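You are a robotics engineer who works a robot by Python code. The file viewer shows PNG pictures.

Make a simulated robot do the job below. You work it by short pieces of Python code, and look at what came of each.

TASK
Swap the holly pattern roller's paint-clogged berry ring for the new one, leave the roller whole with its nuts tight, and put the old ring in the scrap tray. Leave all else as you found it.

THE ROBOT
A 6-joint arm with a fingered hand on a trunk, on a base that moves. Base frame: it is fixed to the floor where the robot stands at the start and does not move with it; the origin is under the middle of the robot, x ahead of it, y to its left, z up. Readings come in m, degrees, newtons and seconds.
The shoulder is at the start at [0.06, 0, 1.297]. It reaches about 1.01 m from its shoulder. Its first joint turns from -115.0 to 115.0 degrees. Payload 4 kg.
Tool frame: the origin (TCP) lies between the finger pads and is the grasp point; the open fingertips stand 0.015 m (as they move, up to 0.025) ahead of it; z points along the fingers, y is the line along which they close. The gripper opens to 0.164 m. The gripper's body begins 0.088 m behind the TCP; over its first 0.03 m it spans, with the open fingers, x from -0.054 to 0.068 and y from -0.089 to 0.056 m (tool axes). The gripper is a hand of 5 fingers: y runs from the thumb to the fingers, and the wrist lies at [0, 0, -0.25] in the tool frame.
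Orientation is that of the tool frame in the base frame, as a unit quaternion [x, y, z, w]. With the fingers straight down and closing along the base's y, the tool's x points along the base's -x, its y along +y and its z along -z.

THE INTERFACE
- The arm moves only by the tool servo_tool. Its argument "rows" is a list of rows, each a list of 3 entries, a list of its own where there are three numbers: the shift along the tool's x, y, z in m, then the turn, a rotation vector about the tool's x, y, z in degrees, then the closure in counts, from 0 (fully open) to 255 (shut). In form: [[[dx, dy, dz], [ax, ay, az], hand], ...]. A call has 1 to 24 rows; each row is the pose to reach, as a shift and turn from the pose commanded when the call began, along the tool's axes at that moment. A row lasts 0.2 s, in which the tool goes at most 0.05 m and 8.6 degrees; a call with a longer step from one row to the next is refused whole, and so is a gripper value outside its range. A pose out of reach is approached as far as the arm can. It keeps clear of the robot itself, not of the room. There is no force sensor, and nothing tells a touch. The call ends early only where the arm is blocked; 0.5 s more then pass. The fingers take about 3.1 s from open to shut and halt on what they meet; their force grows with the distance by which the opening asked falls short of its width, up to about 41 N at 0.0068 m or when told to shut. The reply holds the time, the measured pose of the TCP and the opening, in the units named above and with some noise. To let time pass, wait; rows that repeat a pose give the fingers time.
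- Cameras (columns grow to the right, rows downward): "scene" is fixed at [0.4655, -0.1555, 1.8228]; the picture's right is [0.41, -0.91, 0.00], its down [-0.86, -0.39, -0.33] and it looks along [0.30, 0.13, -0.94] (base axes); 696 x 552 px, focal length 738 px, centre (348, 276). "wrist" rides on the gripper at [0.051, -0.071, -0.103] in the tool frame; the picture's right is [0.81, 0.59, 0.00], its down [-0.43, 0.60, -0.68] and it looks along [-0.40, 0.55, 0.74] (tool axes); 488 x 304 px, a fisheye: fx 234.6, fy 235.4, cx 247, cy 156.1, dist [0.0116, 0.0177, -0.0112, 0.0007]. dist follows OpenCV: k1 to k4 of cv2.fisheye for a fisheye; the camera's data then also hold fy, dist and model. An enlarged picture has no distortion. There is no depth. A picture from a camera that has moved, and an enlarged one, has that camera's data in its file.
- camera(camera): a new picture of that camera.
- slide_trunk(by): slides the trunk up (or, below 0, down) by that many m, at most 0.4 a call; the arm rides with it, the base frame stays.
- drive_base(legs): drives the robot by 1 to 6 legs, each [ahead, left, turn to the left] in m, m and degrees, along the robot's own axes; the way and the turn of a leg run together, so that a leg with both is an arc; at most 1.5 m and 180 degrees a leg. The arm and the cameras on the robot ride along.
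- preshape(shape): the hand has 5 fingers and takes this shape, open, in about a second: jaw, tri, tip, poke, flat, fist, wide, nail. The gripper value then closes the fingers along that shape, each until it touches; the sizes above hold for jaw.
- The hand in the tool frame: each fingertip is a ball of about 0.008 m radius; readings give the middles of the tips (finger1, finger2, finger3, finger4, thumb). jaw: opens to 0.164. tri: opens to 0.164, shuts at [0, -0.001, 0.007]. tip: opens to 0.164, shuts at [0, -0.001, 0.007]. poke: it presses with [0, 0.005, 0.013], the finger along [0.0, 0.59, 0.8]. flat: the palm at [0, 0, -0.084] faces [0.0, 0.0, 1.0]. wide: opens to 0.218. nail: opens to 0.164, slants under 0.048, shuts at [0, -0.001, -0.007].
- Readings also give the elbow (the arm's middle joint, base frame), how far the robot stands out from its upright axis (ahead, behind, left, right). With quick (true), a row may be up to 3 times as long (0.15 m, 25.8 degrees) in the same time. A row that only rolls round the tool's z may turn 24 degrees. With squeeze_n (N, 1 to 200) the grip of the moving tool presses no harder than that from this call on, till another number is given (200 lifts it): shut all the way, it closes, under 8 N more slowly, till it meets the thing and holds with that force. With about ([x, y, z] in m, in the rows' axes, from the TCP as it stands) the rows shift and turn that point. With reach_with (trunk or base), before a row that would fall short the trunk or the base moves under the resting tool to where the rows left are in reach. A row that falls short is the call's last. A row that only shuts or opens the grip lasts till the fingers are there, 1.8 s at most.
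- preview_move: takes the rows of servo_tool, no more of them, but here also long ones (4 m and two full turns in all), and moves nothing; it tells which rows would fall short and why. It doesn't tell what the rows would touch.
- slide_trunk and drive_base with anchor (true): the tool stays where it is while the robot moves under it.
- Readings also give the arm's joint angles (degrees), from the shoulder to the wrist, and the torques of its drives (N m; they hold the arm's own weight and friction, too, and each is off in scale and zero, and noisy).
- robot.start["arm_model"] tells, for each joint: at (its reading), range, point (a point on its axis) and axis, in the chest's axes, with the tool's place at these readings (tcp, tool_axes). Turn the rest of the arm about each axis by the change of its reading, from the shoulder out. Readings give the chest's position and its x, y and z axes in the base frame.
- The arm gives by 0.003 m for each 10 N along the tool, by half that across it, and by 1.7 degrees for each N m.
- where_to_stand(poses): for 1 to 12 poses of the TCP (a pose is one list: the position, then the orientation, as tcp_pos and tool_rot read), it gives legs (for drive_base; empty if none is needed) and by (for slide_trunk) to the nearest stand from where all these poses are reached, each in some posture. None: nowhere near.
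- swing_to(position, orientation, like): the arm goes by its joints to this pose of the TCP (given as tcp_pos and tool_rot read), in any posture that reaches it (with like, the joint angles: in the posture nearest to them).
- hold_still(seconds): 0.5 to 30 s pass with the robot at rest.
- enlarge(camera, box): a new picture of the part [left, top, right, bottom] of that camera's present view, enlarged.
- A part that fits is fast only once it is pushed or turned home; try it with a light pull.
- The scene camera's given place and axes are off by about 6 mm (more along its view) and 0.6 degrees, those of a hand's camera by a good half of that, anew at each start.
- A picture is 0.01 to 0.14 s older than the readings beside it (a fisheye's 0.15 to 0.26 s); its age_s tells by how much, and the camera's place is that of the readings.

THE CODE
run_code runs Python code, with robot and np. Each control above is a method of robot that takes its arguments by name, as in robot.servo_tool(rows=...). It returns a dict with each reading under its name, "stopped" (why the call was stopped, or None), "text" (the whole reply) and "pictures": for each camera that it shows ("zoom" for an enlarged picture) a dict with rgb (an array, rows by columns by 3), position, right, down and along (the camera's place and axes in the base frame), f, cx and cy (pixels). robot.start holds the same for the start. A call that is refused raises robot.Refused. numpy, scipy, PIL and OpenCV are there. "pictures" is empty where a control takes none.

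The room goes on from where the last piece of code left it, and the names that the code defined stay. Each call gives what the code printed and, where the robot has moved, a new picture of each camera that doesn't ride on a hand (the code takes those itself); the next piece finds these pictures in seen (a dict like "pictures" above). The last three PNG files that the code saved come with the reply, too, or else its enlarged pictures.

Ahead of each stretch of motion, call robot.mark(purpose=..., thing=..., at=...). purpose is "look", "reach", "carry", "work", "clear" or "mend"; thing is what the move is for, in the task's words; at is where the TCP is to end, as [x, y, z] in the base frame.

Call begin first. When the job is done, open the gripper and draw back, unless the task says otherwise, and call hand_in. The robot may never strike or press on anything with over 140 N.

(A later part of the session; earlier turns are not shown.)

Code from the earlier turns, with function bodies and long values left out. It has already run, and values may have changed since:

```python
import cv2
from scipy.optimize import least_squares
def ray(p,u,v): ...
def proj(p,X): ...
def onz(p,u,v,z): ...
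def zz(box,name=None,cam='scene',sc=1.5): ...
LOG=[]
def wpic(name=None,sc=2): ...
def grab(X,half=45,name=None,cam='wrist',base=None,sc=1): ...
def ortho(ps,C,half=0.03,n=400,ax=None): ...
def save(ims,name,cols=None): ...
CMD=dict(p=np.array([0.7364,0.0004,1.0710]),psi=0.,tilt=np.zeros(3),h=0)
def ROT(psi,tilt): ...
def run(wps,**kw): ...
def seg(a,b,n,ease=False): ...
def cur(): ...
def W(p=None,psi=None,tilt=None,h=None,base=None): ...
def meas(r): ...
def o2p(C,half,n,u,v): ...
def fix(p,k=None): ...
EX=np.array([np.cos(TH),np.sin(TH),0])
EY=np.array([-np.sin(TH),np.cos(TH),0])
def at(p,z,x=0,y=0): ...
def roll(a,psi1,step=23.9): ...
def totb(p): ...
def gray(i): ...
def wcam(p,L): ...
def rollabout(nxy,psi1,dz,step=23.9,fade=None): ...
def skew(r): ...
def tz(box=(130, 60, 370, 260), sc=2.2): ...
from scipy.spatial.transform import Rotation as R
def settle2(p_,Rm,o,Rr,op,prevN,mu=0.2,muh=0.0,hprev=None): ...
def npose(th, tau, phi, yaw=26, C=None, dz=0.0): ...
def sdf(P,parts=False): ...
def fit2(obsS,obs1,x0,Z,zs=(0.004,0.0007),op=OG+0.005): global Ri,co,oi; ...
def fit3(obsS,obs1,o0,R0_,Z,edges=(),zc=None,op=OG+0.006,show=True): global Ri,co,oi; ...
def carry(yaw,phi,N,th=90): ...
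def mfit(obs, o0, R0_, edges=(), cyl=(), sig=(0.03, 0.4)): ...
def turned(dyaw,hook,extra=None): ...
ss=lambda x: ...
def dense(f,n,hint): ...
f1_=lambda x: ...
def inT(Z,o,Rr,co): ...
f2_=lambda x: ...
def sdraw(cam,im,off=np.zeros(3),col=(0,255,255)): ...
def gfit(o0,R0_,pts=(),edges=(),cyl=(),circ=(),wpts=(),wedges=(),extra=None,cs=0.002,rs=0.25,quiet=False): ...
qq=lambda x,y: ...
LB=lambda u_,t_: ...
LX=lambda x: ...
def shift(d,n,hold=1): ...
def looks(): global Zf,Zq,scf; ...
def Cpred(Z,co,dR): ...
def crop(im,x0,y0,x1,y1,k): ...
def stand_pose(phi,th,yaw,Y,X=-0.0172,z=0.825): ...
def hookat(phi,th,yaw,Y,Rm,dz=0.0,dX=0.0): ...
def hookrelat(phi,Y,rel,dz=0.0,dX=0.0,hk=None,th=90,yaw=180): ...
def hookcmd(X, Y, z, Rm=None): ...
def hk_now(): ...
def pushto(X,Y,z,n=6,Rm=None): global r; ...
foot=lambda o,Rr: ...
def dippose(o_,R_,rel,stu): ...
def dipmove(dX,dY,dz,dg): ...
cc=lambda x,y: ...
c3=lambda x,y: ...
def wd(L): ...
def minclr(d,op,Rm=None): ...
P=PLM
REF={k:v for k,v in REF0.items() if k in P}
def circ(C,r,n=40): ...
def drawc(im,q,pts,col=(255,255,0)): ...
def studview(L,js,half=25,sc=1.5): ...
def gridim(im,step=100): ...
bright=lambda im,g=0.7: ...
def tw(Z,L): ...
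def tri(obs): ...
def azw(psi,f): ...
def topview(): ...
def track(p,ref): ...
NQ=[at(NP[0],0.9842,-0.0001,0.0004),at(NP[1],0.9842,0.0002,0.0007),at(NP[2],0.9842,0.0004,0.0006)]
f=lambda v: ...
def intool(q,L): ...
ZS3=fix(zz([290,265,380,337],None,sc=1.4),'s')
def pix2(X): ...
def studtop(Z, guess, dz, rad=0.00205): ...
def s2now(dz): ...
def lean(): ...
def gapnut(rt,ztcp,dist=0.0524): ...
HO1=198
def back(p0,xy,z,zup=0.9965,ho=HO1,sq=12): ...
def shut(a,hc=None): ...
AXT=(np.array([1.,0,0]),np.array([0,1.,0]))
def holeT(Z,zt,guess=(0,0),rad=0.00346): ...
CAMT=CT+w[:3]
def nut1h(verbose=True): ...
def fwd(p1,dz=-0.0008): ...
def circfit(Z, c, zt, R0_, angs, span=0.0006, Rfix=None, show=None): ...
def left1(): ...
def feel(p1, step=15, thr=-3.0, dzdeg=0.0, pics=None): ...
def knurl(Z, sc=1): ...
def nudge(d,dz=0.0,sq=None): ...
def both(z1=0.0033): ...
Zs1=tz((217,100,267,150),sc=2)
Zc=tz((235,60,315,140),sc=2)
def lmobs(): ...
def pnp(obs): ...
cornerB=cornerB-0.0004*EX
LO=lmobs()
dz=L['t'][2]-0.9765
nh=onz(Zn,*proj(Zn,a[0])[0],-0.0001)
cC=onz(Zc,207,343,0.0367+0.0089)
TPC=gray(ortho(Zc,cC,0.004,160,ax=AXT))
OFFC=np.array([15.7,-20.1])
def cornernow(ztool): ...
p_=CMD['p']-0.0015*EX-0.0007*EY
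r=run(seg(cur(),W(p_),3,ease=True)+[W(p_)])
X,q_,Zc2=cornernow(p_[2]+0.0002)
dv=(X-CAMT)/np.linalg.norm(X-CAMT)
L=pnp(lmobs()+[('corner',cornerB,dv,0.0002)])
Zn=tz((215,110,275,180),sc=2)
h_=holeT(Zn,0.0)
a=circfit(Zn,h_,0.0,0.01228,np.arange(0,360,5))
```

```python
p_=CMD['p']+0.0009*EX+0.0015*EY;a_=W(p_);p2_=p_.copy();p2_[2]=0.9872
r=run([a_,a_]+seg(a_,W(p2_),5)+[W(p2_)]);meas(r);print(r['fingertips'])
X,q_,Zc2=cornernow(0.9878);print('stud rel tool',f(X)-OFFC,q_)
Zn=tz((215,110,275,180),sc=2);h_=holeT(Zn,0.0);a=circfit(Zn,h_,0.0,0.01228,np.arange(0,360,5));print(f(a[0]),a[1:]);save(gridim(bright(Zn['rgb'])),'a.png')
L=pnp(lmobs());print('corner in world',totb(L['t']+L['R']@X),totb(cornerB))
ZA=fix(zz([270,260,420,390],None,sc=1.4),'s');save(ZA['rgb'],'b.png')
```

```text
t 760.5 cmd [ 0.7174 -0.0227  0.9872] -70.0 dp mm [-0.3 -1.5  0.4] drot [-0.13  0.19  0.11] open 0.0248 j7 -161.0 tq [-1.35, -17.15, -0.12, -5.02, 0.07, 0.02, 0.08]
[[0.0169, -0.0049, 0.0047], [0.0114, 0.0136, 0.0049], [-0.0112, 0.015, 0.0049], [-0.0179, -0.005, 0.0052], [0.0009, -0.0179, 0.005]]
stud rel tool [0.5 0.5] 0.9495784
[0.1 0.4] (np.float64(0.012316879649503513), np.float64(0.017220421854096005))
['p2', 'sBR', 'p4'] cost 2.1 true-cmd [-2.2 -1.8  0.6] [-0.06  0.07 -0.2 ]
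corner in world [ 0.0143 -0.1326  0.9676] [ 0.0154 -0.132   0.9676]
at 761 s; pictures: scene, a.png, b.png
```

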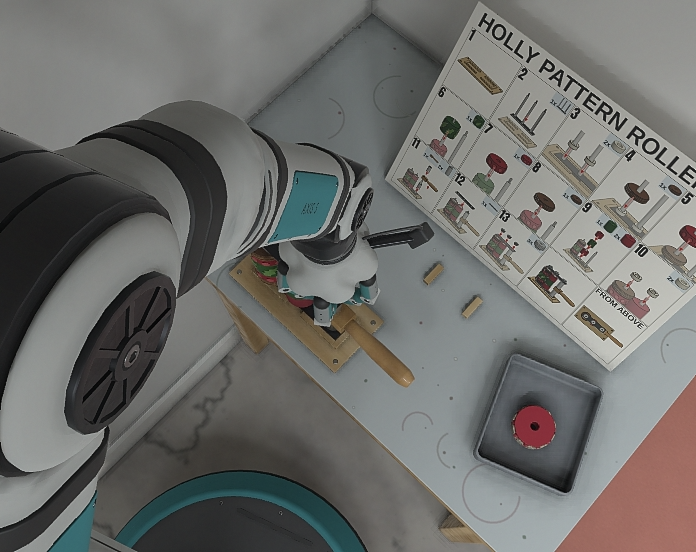

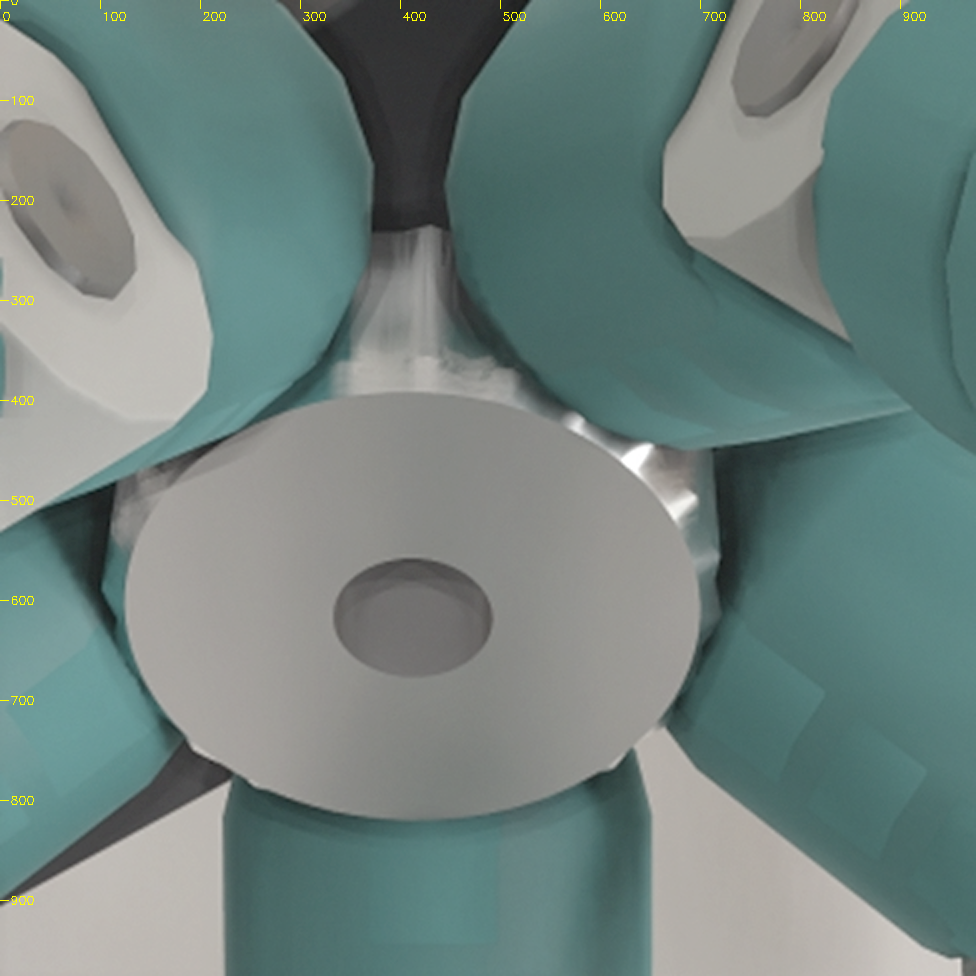

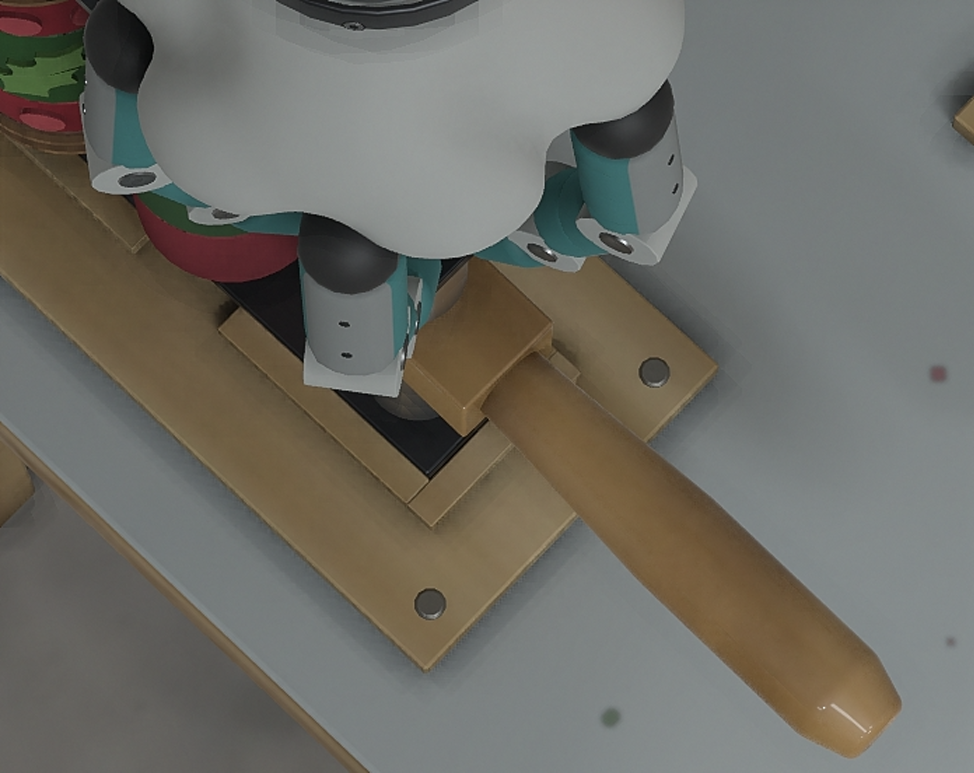

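```python
def lean2():
    p=fix(zz([315,290,385,346],None,sc=1),'s');X=onz(ZS3,712,530,0.911)
    a=gray(ortho(ZS3,X,0.005,100));b=gray(ortho(p,X,0.010,200));m=cv2.matchTemplate(b,a,cv2.TM_CCOEFF_NORMED);j,i=np.unravel_index(m.argmax(),m.shape)
    return (round(float(-(j-50)*0.1),2),round(float(-(i-50)*0.1),2),round(float(m.max()),2))
print('lean at block',lean2())
robot.mark(purpose='work',thing='nut 2: screw it down on the handle-end post',at=[0.7178,-0.0225,0.984])
wp=rollabout(a[0][:2]*0.8,256,-0.0009)
wp=[(p+(0.0004*EX+0.0003*EY)*min(1,(k+1)/2),s,t,h) for k,(p,s,t,h) in enumerate(wp)]
r=run(wp,quick=True);meas(r);print(r['fingertips']);print('lean at block',lean2());TURN2=326
Zn=tz((205,105,280,180),sc=1.6);save(gridim(bright(Zn['rgb'])),'a.png');wpic('w.png')
```

```text
lean at block (0.0, 0.1, 0.99)
t 763.9 cmd [ 0.7181 -0.0226  0.9863] 256.0 dp mm [-1.9 -0.4  0.2] drot [ 0.11 -0.23  0.19] open 0.0252 j7 164.3 tq [-1.84, -18.32, 0.0, -5.35, 0.21, -0.13, 0.1]
[[0.0169, -0.0049, 0.0047], [0.0106, 0.0151, 0.0051], [-0.0106, 0.0152, 0.0046], [-0.0179, -0.005, 0.0052], [0.0009, -0.0179, 0.005]]
lean at block (-3.7, -2.1, 0.4)
at 764 s; pictures: scene, a.png, w.png
```

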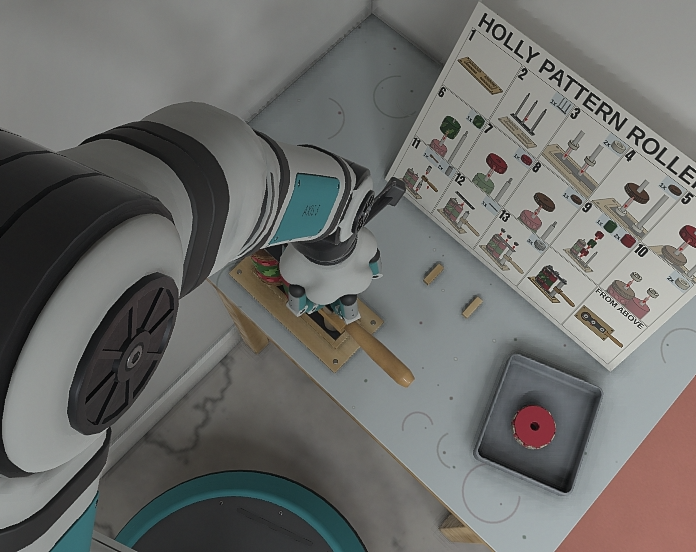

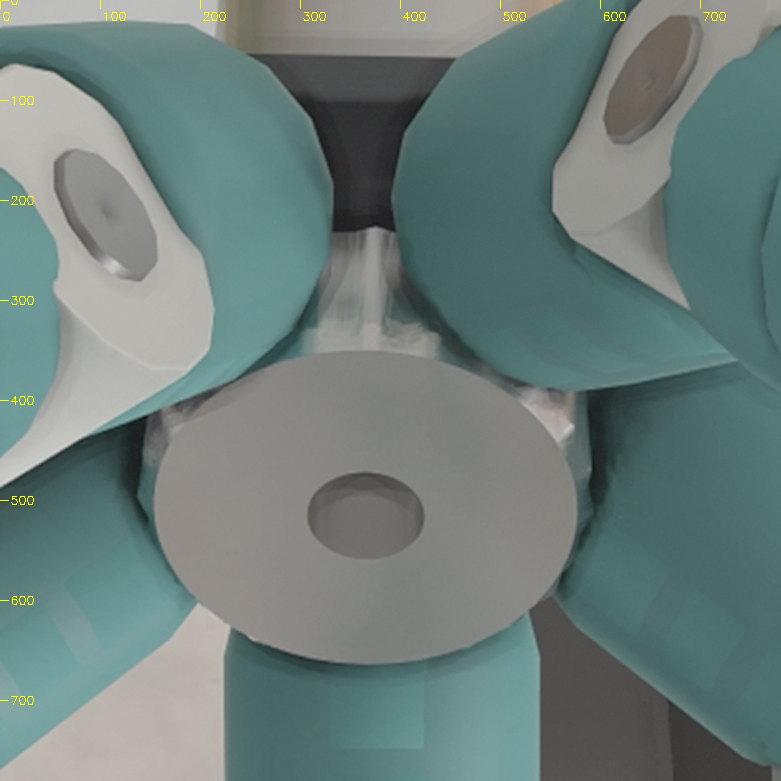

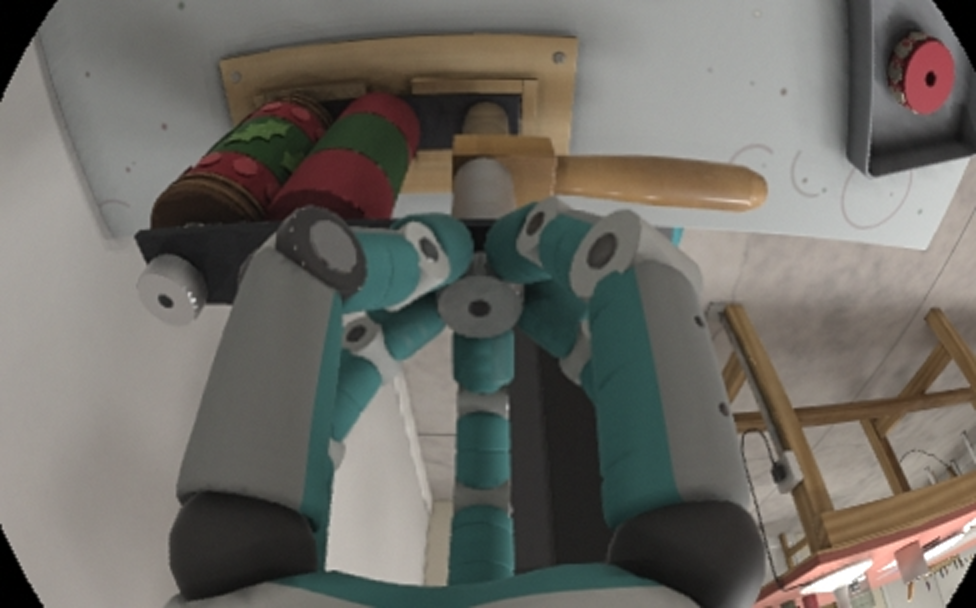

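```python
XY2=np.array([0.7182,-0.0220])
wp=back(-70,XY2,0.9875,zup=0.9935);r=run(wp,squeeze_n=12);meas(r);print('lean',lean2())
def nutT(z0=0.001):
    Z=tz((210,115,275,185),sc=2);h_=holeT(Z,z0);a=circfit(Z,h_,z0,0.0123,np.arange(0,360,4));ah=circfit(Z,h_,z0,0.00342,np.arange(0,360,4),span=0.0003)
    k=0.01228/a[1];X=CAMT+(a[0]-CAMT)*k;v=ROT(CMD['psi'],CMD['tilt']).apply(X)
    print('nut top z_tool %.2f (hole %.2f)'%(X[2]*1000,(CAMT[2]+(z0-CAMT[2])*0.003412/ah[1])*1000),'axis base xy mm',(v[:2]*1000).round(1),'e %.3f'%a[2]);save(Z['rgb'],'a.png');return X,v
X2,v=nutT()
X,q_,_=cornernow(0.9875);dvc=(X-CAMT)/(X-CAMT)[2];dvn=(X2-CAMT)/(X2-CAMT)[2]
print('corner rel nut at bar height guess',f(X)-f(X2),q_)
```

```text
t 767.8 cmd [ 0.7182 -0.022   0.9875] -70.0 dp mm [-1.1 -1.6  0.5] drot [-0.25 -0.04  0.11] open 0.0376 j7 -161.3 tq [-1.01, -18.25, -0.1, -5.66, -0.25, 0.04, 0.1]
lean (0.0, 0.1, 0.99)
nut top z_tool 0.60 (hole 0.61) axis base xy mm [-0.6 -0.8] e 0.011
corner rel nut at bar height guess [ 16.  -20.1] 0.8705702
at 768 s; pictures: scene, a.png
```

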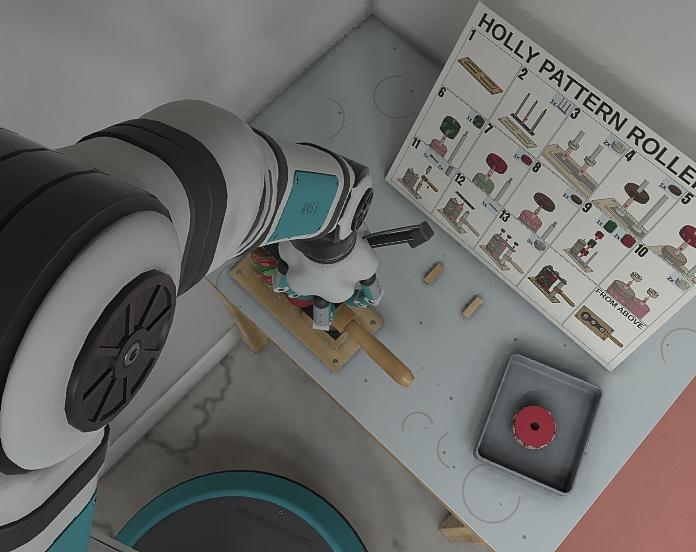

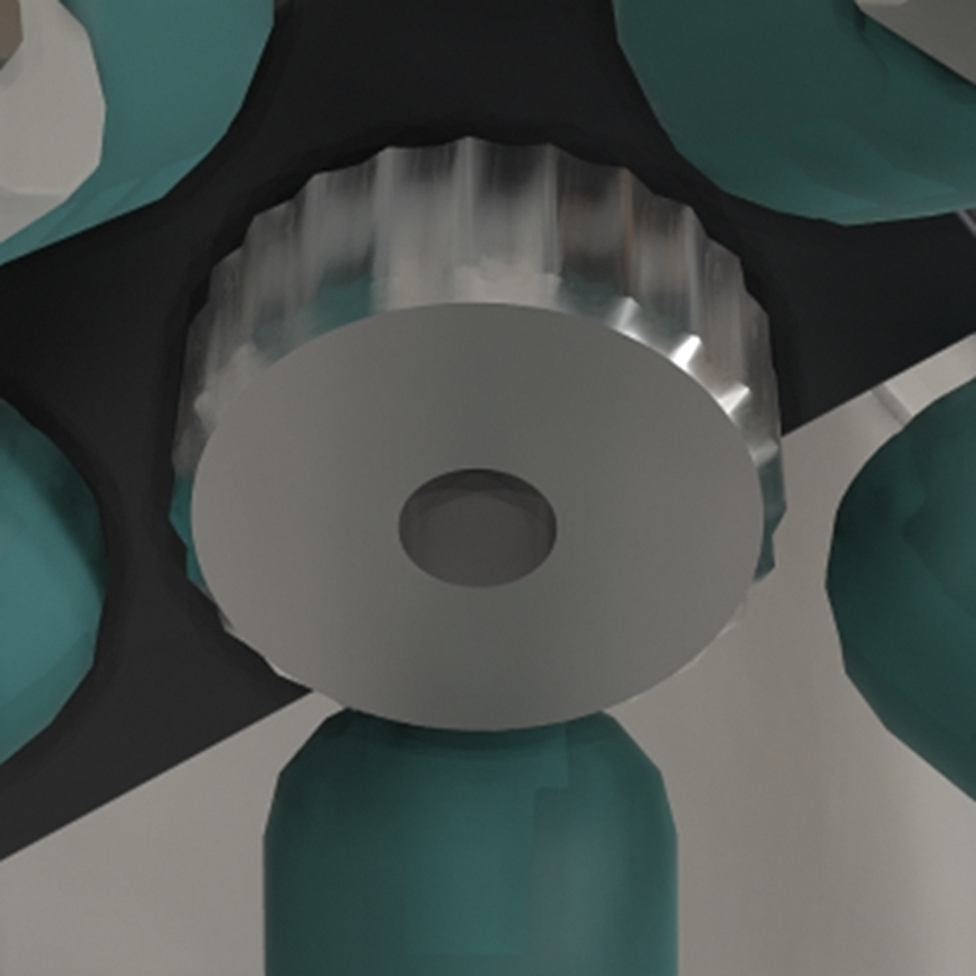

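```python
XY2=np.array([0.7178,-0.0225])
def fwd2(p1,d0=-0.0010,d1=-0.0009):
    wp=roll(cur(),p1-2);c=CMD['p'].copy();n=len(wp)
    wp=[(p+[0,0,d0+d1*(k+1)/(n+1)],s,t,h) for k,(p,s,t,h) in enumerate(wp)]
    return wp+[W(c+[0,0,d0+d1],psi=p1,base=wp[-1])]
r=run(shut(W([XY2[0],XY2[1],0.9873])),squeeze_n=10)
r=run(fwd2(256));meas(r);TURN2+=325
def back_to(p0,xy,zup,ho=HO1):
    c=cur();wp=[W(psi=c[1]+0.3,h=ho)];wp+=[W([c[0][0],c[0][1],zup],psi=c[1]-0.5,base=wp[-1])]
    a=wp[-1];return wp+seg(a,W([xy[0],xy[1],zup],psi=p0,base=a),int(np.ceil(abs(p0-a[1])/23.9)))
r=run(back_to(164,XY2,0.993));meas(r)
def both2(z1,dist=0.0603,zdiff=0.0):
    Rn_=ROT(CMD['psi'],CMD['tilt']);u,v=pix2([0,0,z1]);Z1=tz((u-38,v-38,u+38,v+38),sc=2);h1=holeT(Z1,z1)
    g=h1+Rn_.inv().apply(dist*EY)+[0,0,zdiff];u,v=pix2(g);Z0=tz((u-40,v-40,u+40,v+40),sc=2);h0=holeT(Z0,z1+zdiff,g[:2])
    sh=[];a=circfit(Z1,h1,z1,0.0123,np.arange(0,360,4),show=sh);b=circfit(Z0,h0,z1+zdiff,0.0123,np.arange(0,360,4),show=sh);save(sh,'c.png')
    ah=circfit(Z1,h1,z1,0.00341,np.arange(0,360,4),span=0.0003);bh=circfit(Z0,h0,z1+zdiff,0.00341,np.arange(0,360,4),span=0.0003)
    A=CAMT+(a[0]-CAMT)*0.01228/a[1];B=CAMT+(b[0]-CAMT)*0.01228/b[1]
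    print('z_tool own %.2f other %.2f -> own above other by %.2f; by holes %.2f; dist %.2f'%(A[2]*1000,B[2]*1000,(B[2]-A[2])*1000,1000*((z1+zdiff-CAMT[2])*0.003412/bh[1]-(z1-CAMT[2])*0.003412/ah[1]),1000*np.linalg.norm((A-B)[:2])),'e',round(a[2],3),round(b[2],3))
    return A,B
both2(0.007,zdiff=0.002);wpic('w.png')
```

```text
t 773.1 cmd [ 0.7178 -0.0225  0.9854] 256.0 dp mm [ 0.2 -0.1  0.9] drot [-0.23 -0.11 -0.06] open 0.0237 j7 164.7 tq [-2.06, -20.02, -0.21, -5.64, 0.2, -0.03, 0.05]
t 775.6 cmd [ 0.7178 -0.0225  0.993 ] 164.0 dp mm [-1.4  0.7  0.1] drot [-0.21 -0.15  0.26] open 0.0374 j7 73.5 tq [-0.15, -18.1, -0.17, -5.24, -0.14, -0.1, 0.1]
z_tool own 6.92 other 8.91 -> own above other by 1.99; by holes 1.66; dist 60.51 e 0.022 0.01
at 776 s; pictures: scene, c.png, w.png
```

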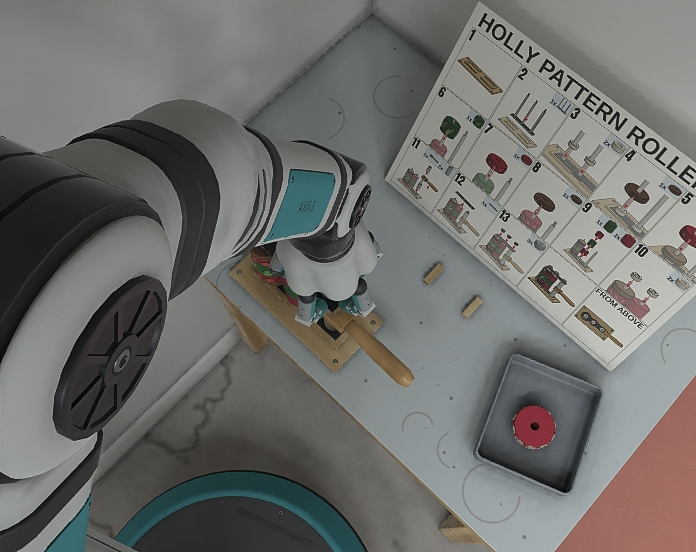

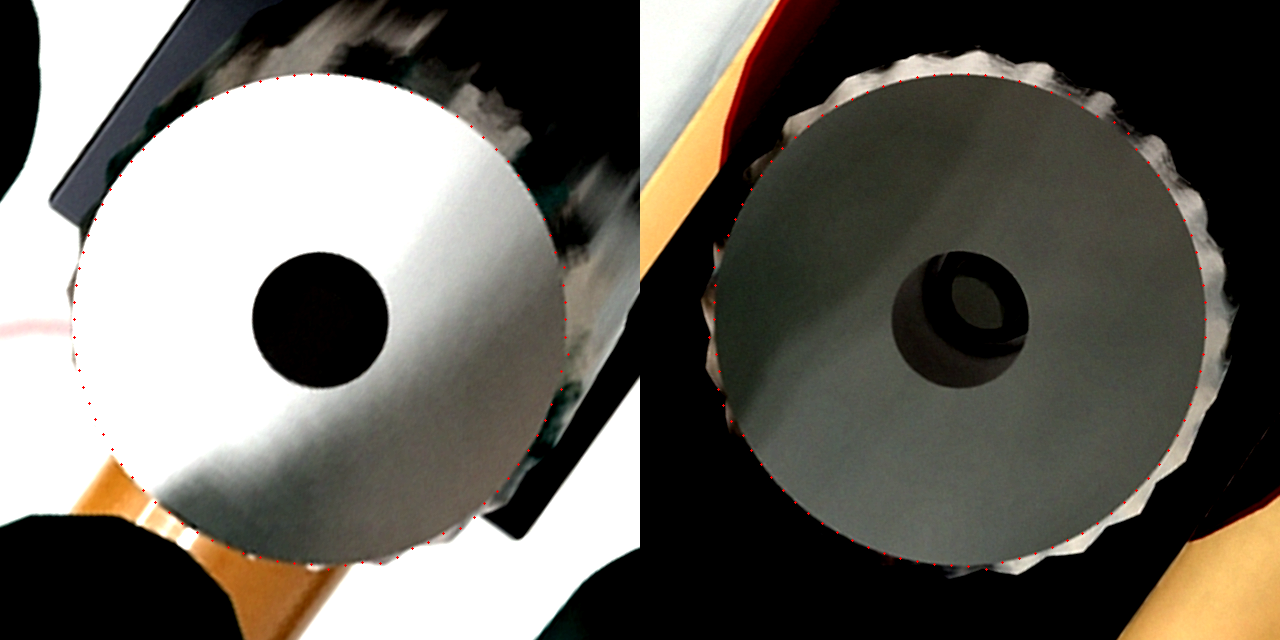

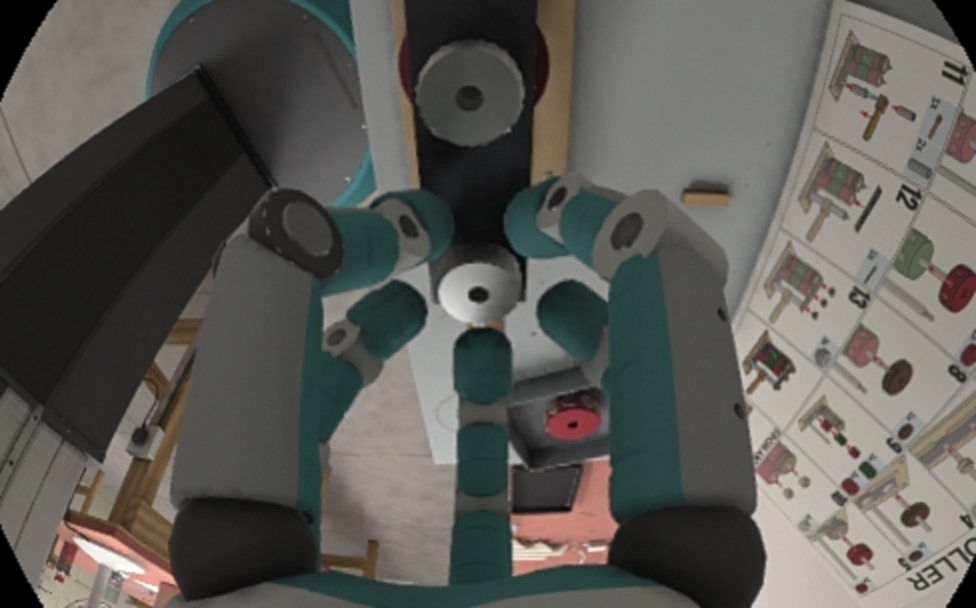

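```python
def back_rest(p0,xy,z):
    a=cur();wp=seg(a,W(psi=p0+2),int(np.ceil(abs(p0+2-a[1])/23.9)))
    return wp+[W([xy[0],xy[1],z],psi=p0,base=wp[-1])]
XY2=np.array([0.7179,-0.0221])
wp=back_rest(-70,XY2,0.9865);wp+=shut(wp[-1]);r=run(wp,squeeze_n=10);print('lean',lean2(),'j2',r['joint torques'][1])
r=run(fwd2(256,-0.0012));meas(r);TURN2+=325
r=run(back_to(164,XY2,0.993));meas(r)
A,B=both2(0.008,zdiff=0.001);print(ROT(CMD['psi'],CMD['tilt']).apply(A)*1000)
```

```text
lean (0.0, 0.1, 0.99) j2 -18.1
t 782.4 cmd [ 0.7179 -0.0221  0.9844] 256.0 dp mm [-0.9  0.3  0.3] drot [-0.16 -0.02  0.19] open 0.0249 j7 164.8 tq [-1.22, -18.91, -0.25, -5.62, -0.06, -0.15, 0.03]
t 784.1 cmd [ 0.7179 -0.0221  0.993 ] 164.0 dp mm [-1.1  0.5 -0.6] drot [-0.08 -0.24 -0.1 ] open 0.0365 j7 73.1 tq [0.25, -17.75, -0.21, -5.45, -0.07, 0.04, 0.08]
z_tool own 6.71 other 7.69 -> own above other by 0.97; by holes 0.81; dist 60.56 e 0.021 0.008
[-0.133  -0.9922 -6.7138]
at 784 s; pictures: scene, c.png
```

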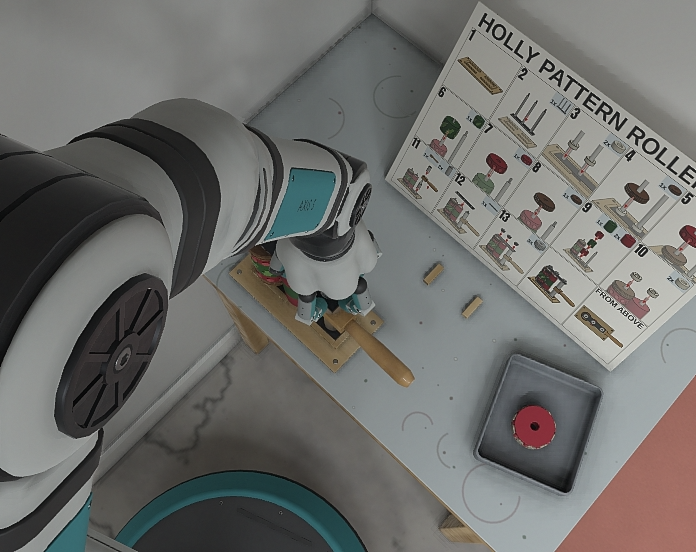

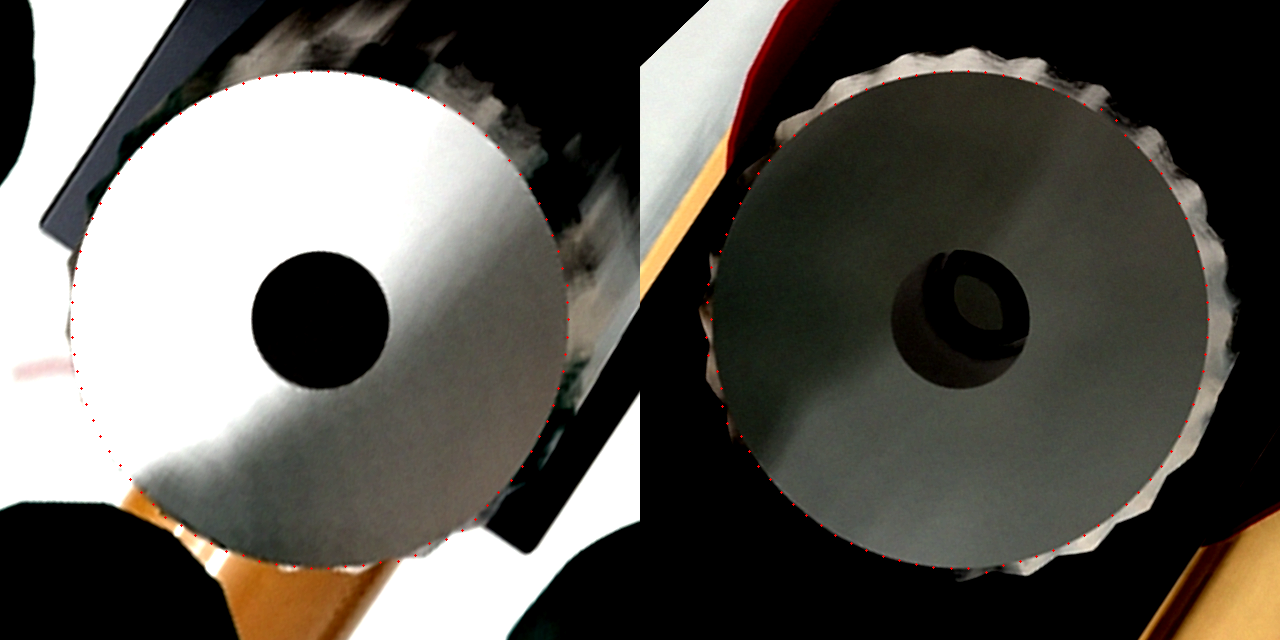

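```python
def feel2(p1,step=22,thr=0.2,dzdeg=0.0008/325):
    while CMD['psi']<p1-0.5:
        s=min(step,p1-CMD['psi']);r=run([W(CMD['p']+[0,0,-dzdeg*s],psi=CMD['psi']+s)]);tq=r['joint torques']
        print('psi %.0f j7 %.2f j2 %.1f j1 %.1f t %.1f'%(CMD['psi'],tq[6],tq[1],tq[0],r['time_s']),'tz %.1f'%skew(r)[1].mean())
        if tq[6]>=thr: return True
    return False
XY2=np.array([0.7179,-0.0223])
wp=back_rest(-70,XY2,0.9857);wp+=shut(wp[-1]);r=run(wp,squeeze_n=10);print('lean',lean2(),'j2',r['joint torques'][1])
r=run(fwd2(190,-0.0015,-0.0007));meas(r)
seat=r['joint torques'][6]>=0.2 or feel2(256)
TURN2+=CMD['psi']+69;print('seat',seat,TURN2);wpic('w.png')
```

```text
lean (0.3, 0.2, 0.98) j2 -21.15
t 790.8 cmd [ 0.7179 -0.0223  0.9835] 190.0 dp mm [-0.2 -0.6  0.4] drot [-0.11  0.01  0.21] open 0.0264 j7 99.1 tq [-1.27, -20.05, -0.18, -6.6, 0.28, -0.56, 0.12]
psi 212 j7 0.10 j2 -20.4 j1 -1.3 t 791.5 tz 5.3
psi 234 j7 0.15 j2 -20.4 j1 -1.6 t 792.2 tz 5.4
psi 256 j7 0.03 j2 -19.0 j1 -0.5 t 792.9 tz 4.3
seat False 1301.0
at 793 s; pictures: scene, w.png
```

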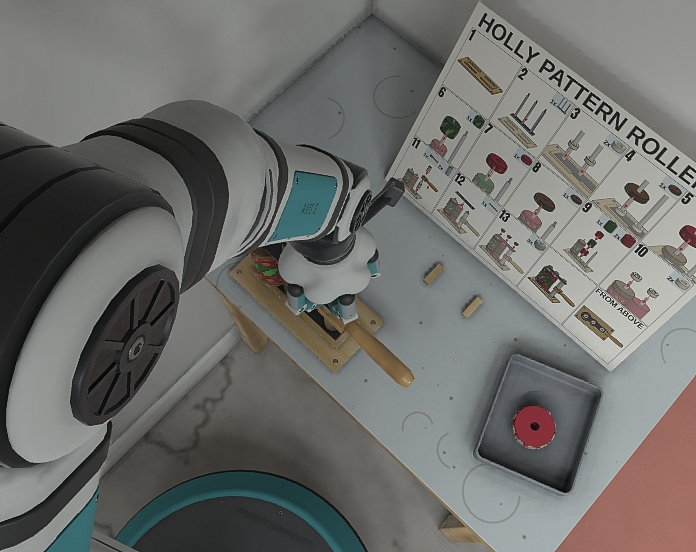

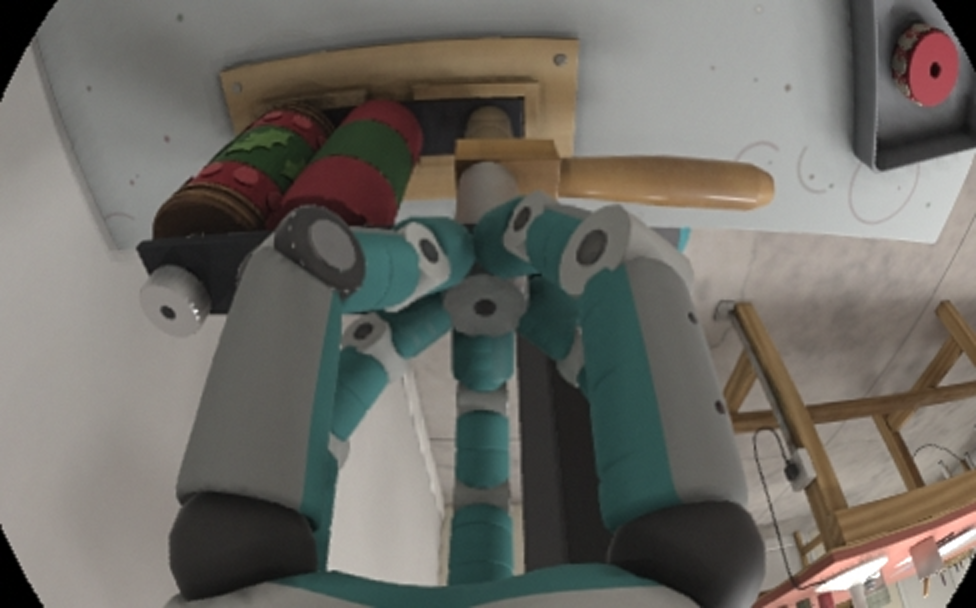

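```python
for x in LOG[-4:]: s=skew(x);print(x['cmd']['psi'],s[0].round(0),s[1],x['opening'],x['joint torques'],x['joint angles'][6])
Zn=tz((195,95,290,190),sc=2);save(bright(Zn['rgb']),'b.png');X2,v=nutT(0.0)
Zw=tz((60,0,400,200),sc=2.2);save(Zw['rgb'],'c.png')
```

```text
190.0 [-0. -0.  1.  0. -3.] [5.6 5.  5.6 5.1 5.4] 0.0264 [-1.27, -20.05, -0.18, -6.6, 0.28, -0.56, 0.12] 99.1
212.0 [-0. -0.  1.  0. -3.] [5.6 5.  5.6 5.1 5.4] 0.0264 [-1.29, -20.44, -0.16, -6.6, -0.03, -0.26, 0.1] 121.4
234.0 [-7.  1. -2. -1. -4.] [5.6 6.2 4.5 5.1 5.4] 0.026 [-1.55, -20.41, -0.13, -5.79, 0.09, -0.26, 0.15] 142.9
256.0 [-6.  8. -1.  3.  0.] [4.5 5.2 5.1 3.3 3.5] 0.0256 [-0.49, -19.01, -0.14, -5.89, 0.08, -0.02, 0.03] 164.8
nut top z_tool -0.89 (hole -1.01) axis base xy mm [-0.  -1.7] e 0.062
at 793 s; pictures: b.png, a.png, c.png
```

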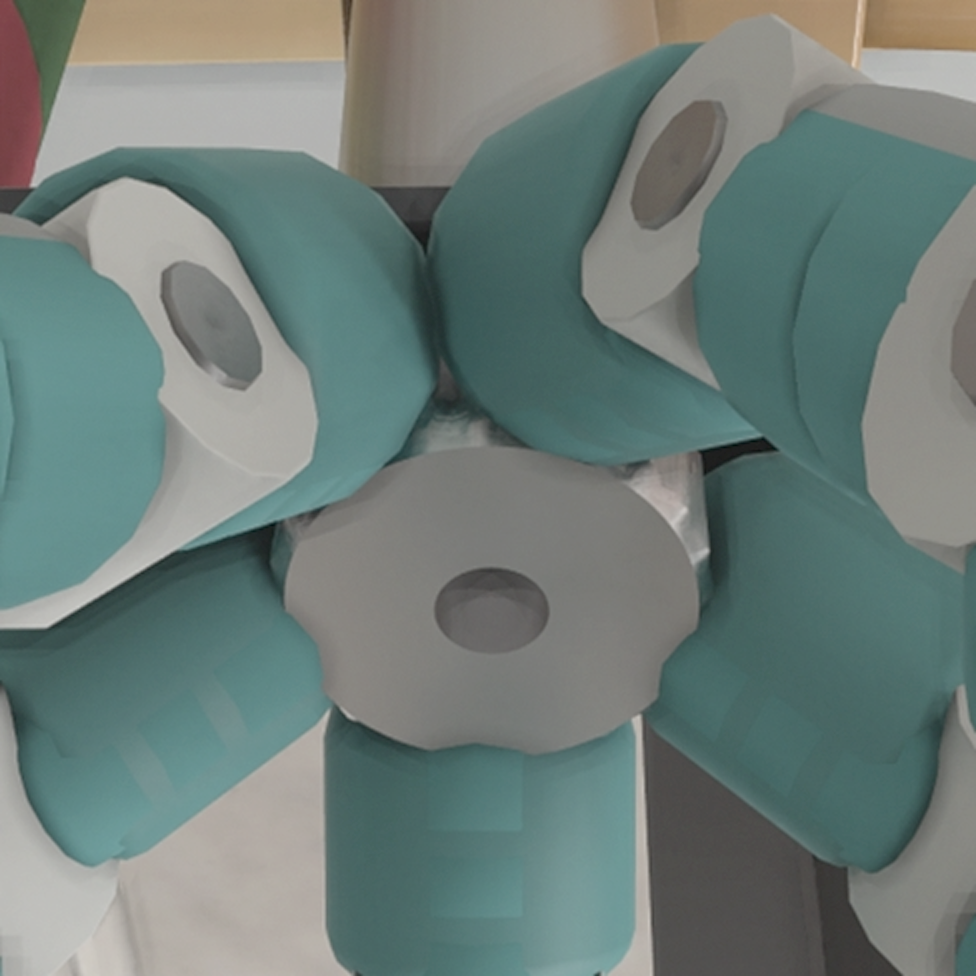

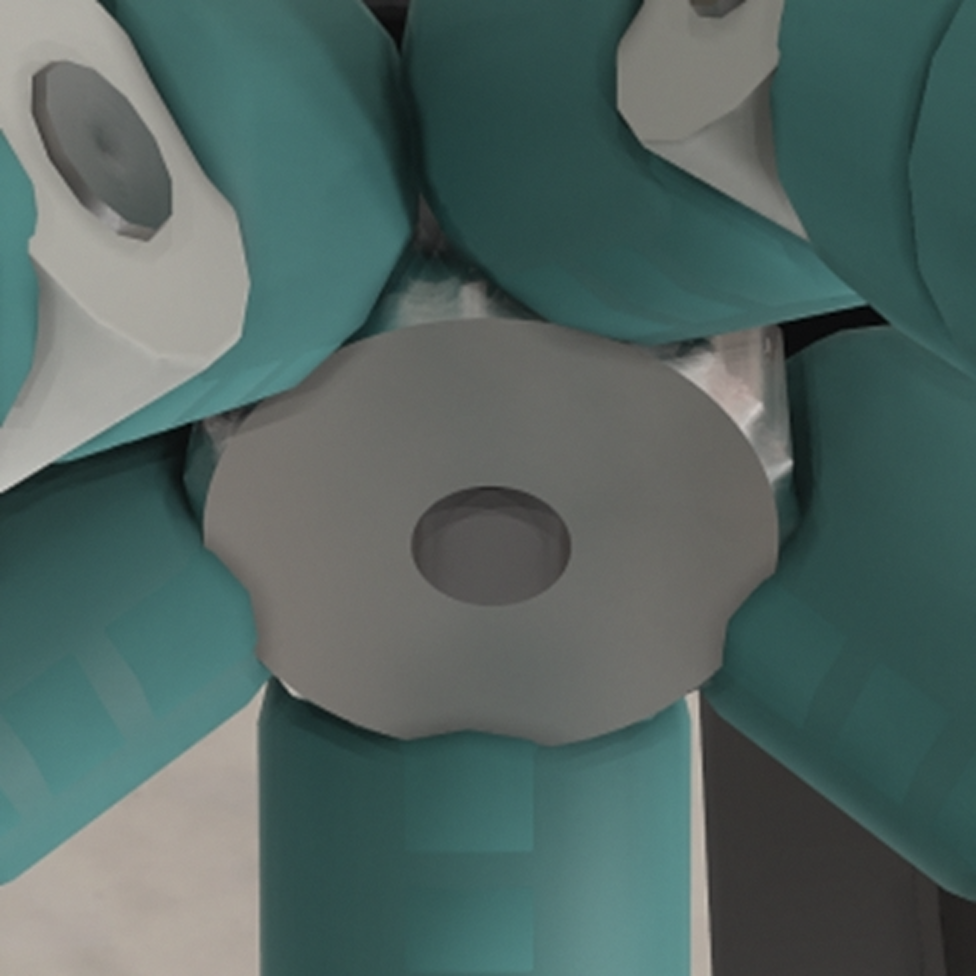

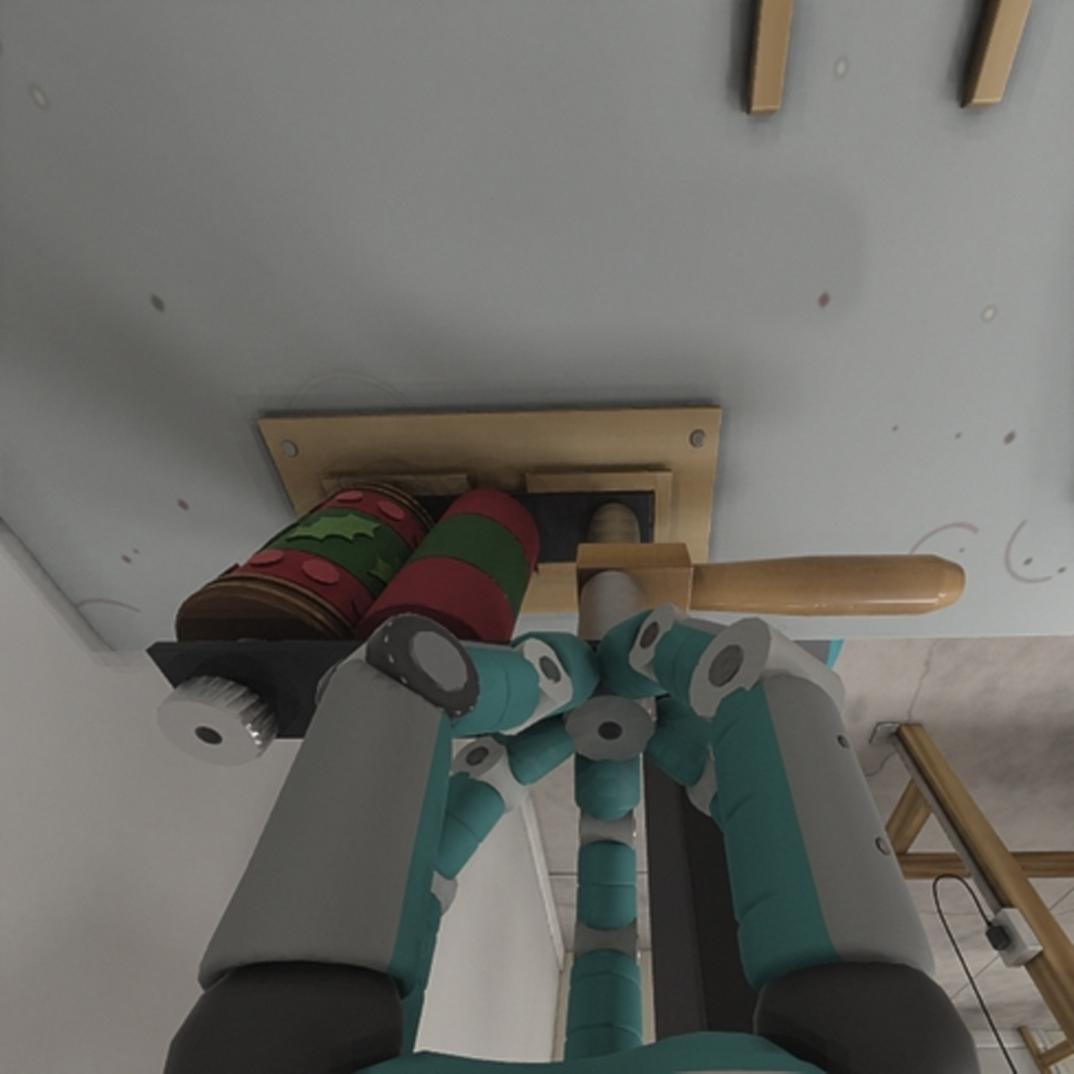

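```python
r=run(back_to(140,XY2,0.9925));meas(r);print('lean',lean2())
A,B=both2(0.0078,zdiff=0.0);print(ROT(CMD['psi'],CMD['tilt']).apply(A)*1000);wpic('w.png')
```

```text
t 795.3 cmd [ 0.7179 -0.0223  0.9925] 140.0 dp mm [-1.1 -1.5  0. ] drot [ 0.19 -0.18 -0.13] open 0.0368 j7 48.4 tq [-0.01, -18.2, -0.34, -5.1, -0.02, -0.11, 0.04]
lean (0.1, 0.0, 0.99)
z_tool own 8.20 other 8.81 -> own above other by 0.61; by holes 0.42; dist 60.27 e 0.016 0.01
[-1.3562 -1.1462 -8.2047]
at 795 s; pictures: scene, c.png, w.png
```

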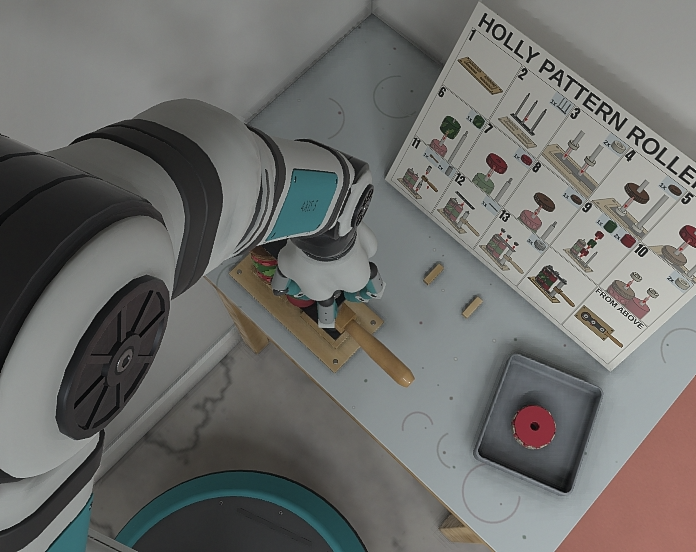

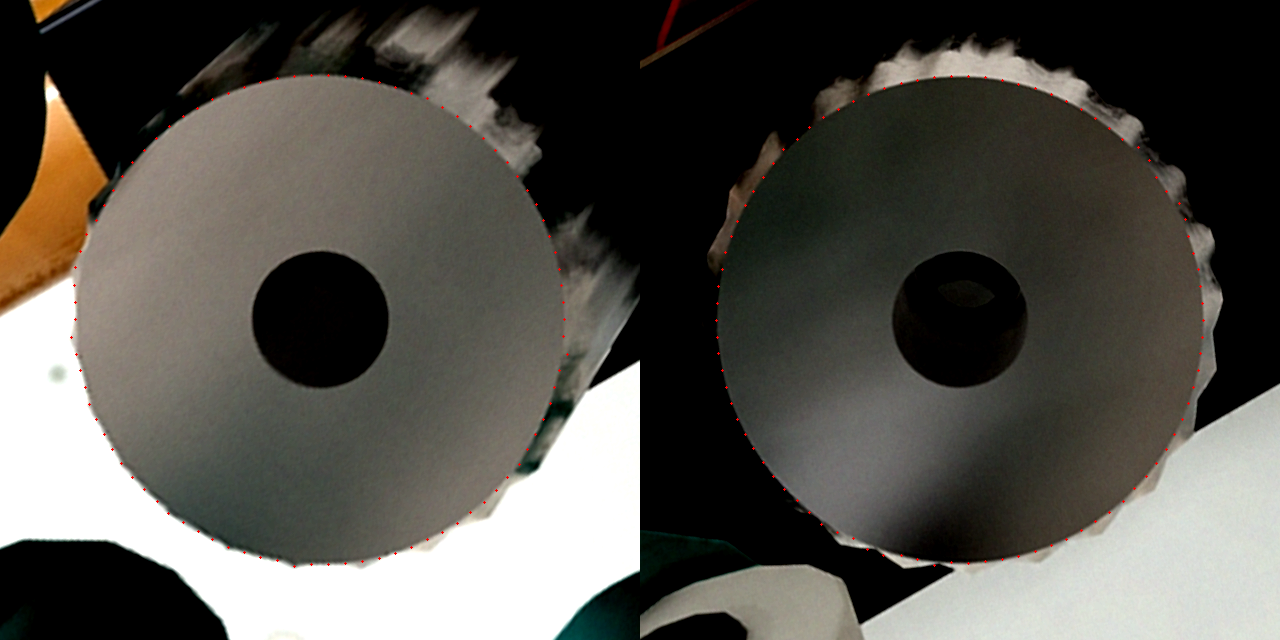

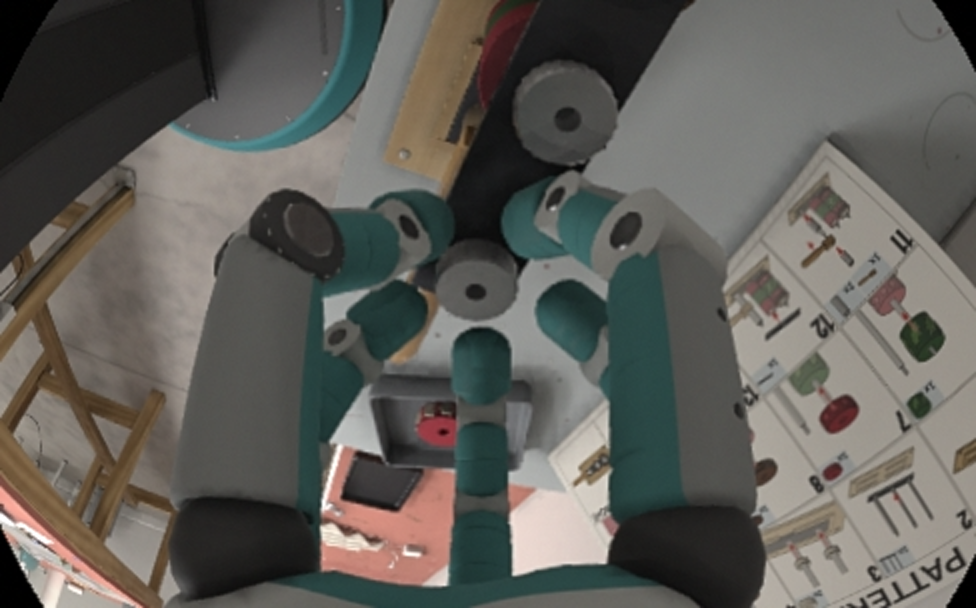

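```python
XY2=np.array([0.7174,-0.0233])
wp=back_rest(-10,XY2,0.9858);wp+=shut(wp[-1]);r=run(wp,squeeze_n=10);print('lean',lean2(),r['joint torques'])
KS=[knurl(tz((215,118,270,178),sc=2))]
def step(d,dz=0.0):
    r=run([W(CMD['p']+[0,0,dz],psi=CMD['psi']+d)]);tq=r['joint torques'];sk=skew(r)
    KS.append(knurl(tz((215,118,270,178),sc=2)))
    print('psi %.0f j7 %.2f j2 %.1f j1 %.1f t %.1f'%(CMD['psi'],tq[6],tq[1],tq[0],r['time_s']),'tz %.1f'%sk[1].mean(),sk[0].round(0),lean2());return r,tq[6],sk
r,t7,sk=step(16,-0.0012)
while t7<0.19 and abs(sk[0]).max()<7 and CMD['psi']<235:
    r,t7,sk=step(22,-0.00006)
save([k[:,330:620] for k in KS],'a.png',3);wpic('w.png');print(TURN2+CMD['psi']+9)
```

```text
lean (0.0, 0.2, 0.99) [-0.73, -20.99, -0.12, -6.16, -0.15, 0.04, 0.05]
psi 8 j7 0.08 j2 -20.5 j1 -1.4 t 799.1 tz 5.3 [-2. -2.  4. -1. -1.] (5.0, -5.0, 0.7)
psi 30 j7 0.06 j2 -19.1 j1 -1.3 t 799.9 tz 5.1 [-2.  0.  3. -1.  0.] (-2.6, 5.0, 0.78)
psi 52 j7 0.06 j2 -19.9 j1 -1.8 t 800.6 tz 5.0 [-1.  1.  2.  2.  1.] (0.0, 0.0, 0.99)
psi 74 j7 0.03 j2 -20.2 j1 -1.1 t 801.2 tz 5.0 [-1.  1.  2.  2.  1.] (0.0, 0.0, 0.99)
psi 96 j7 0.06 j2 -19.7 j1 -0.5 t 801.8 tz 5.0 [-1. -0.  2. -1.  1.] (-0.8, -1.5, 0.7)
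psi 118 j7 0.08 j2 -19.6 j1 -0.9 t 802.5 tz 4.9 [-3. -0.  2. -2.  1.] (1.2, -0.6, 0.59)
psi 140 j7 0.07 j2 -19.7 j1 -1.0 t 803.1 tz 5.5 [-1. -2.  3. -1.  0.] (0.5, 0.1, 0.96)
psi 162 j7 0.05 j2 -20.0 j1 -1.0 t 803.9 tz 5.5 [-1. -2.  3. -1.  0.] (-0.1, -2.4, 0.68)
psi 184 j7 0.10 j2 -19.8 j1 0.2 t 804.6 tz 5.5 [-7. -3. -4. -4. -1.] (-4.7, -2.7, 0.48)
psi 206 j7 0.22 j2 -18.2 j1 0.3 t 805.9 tz 5.4 [-7. -2. -4. -1. -1.] (-0.2, 0.0, 0.98)
1515.5
at 806 s; pictures: scene, a.png, w.png
```

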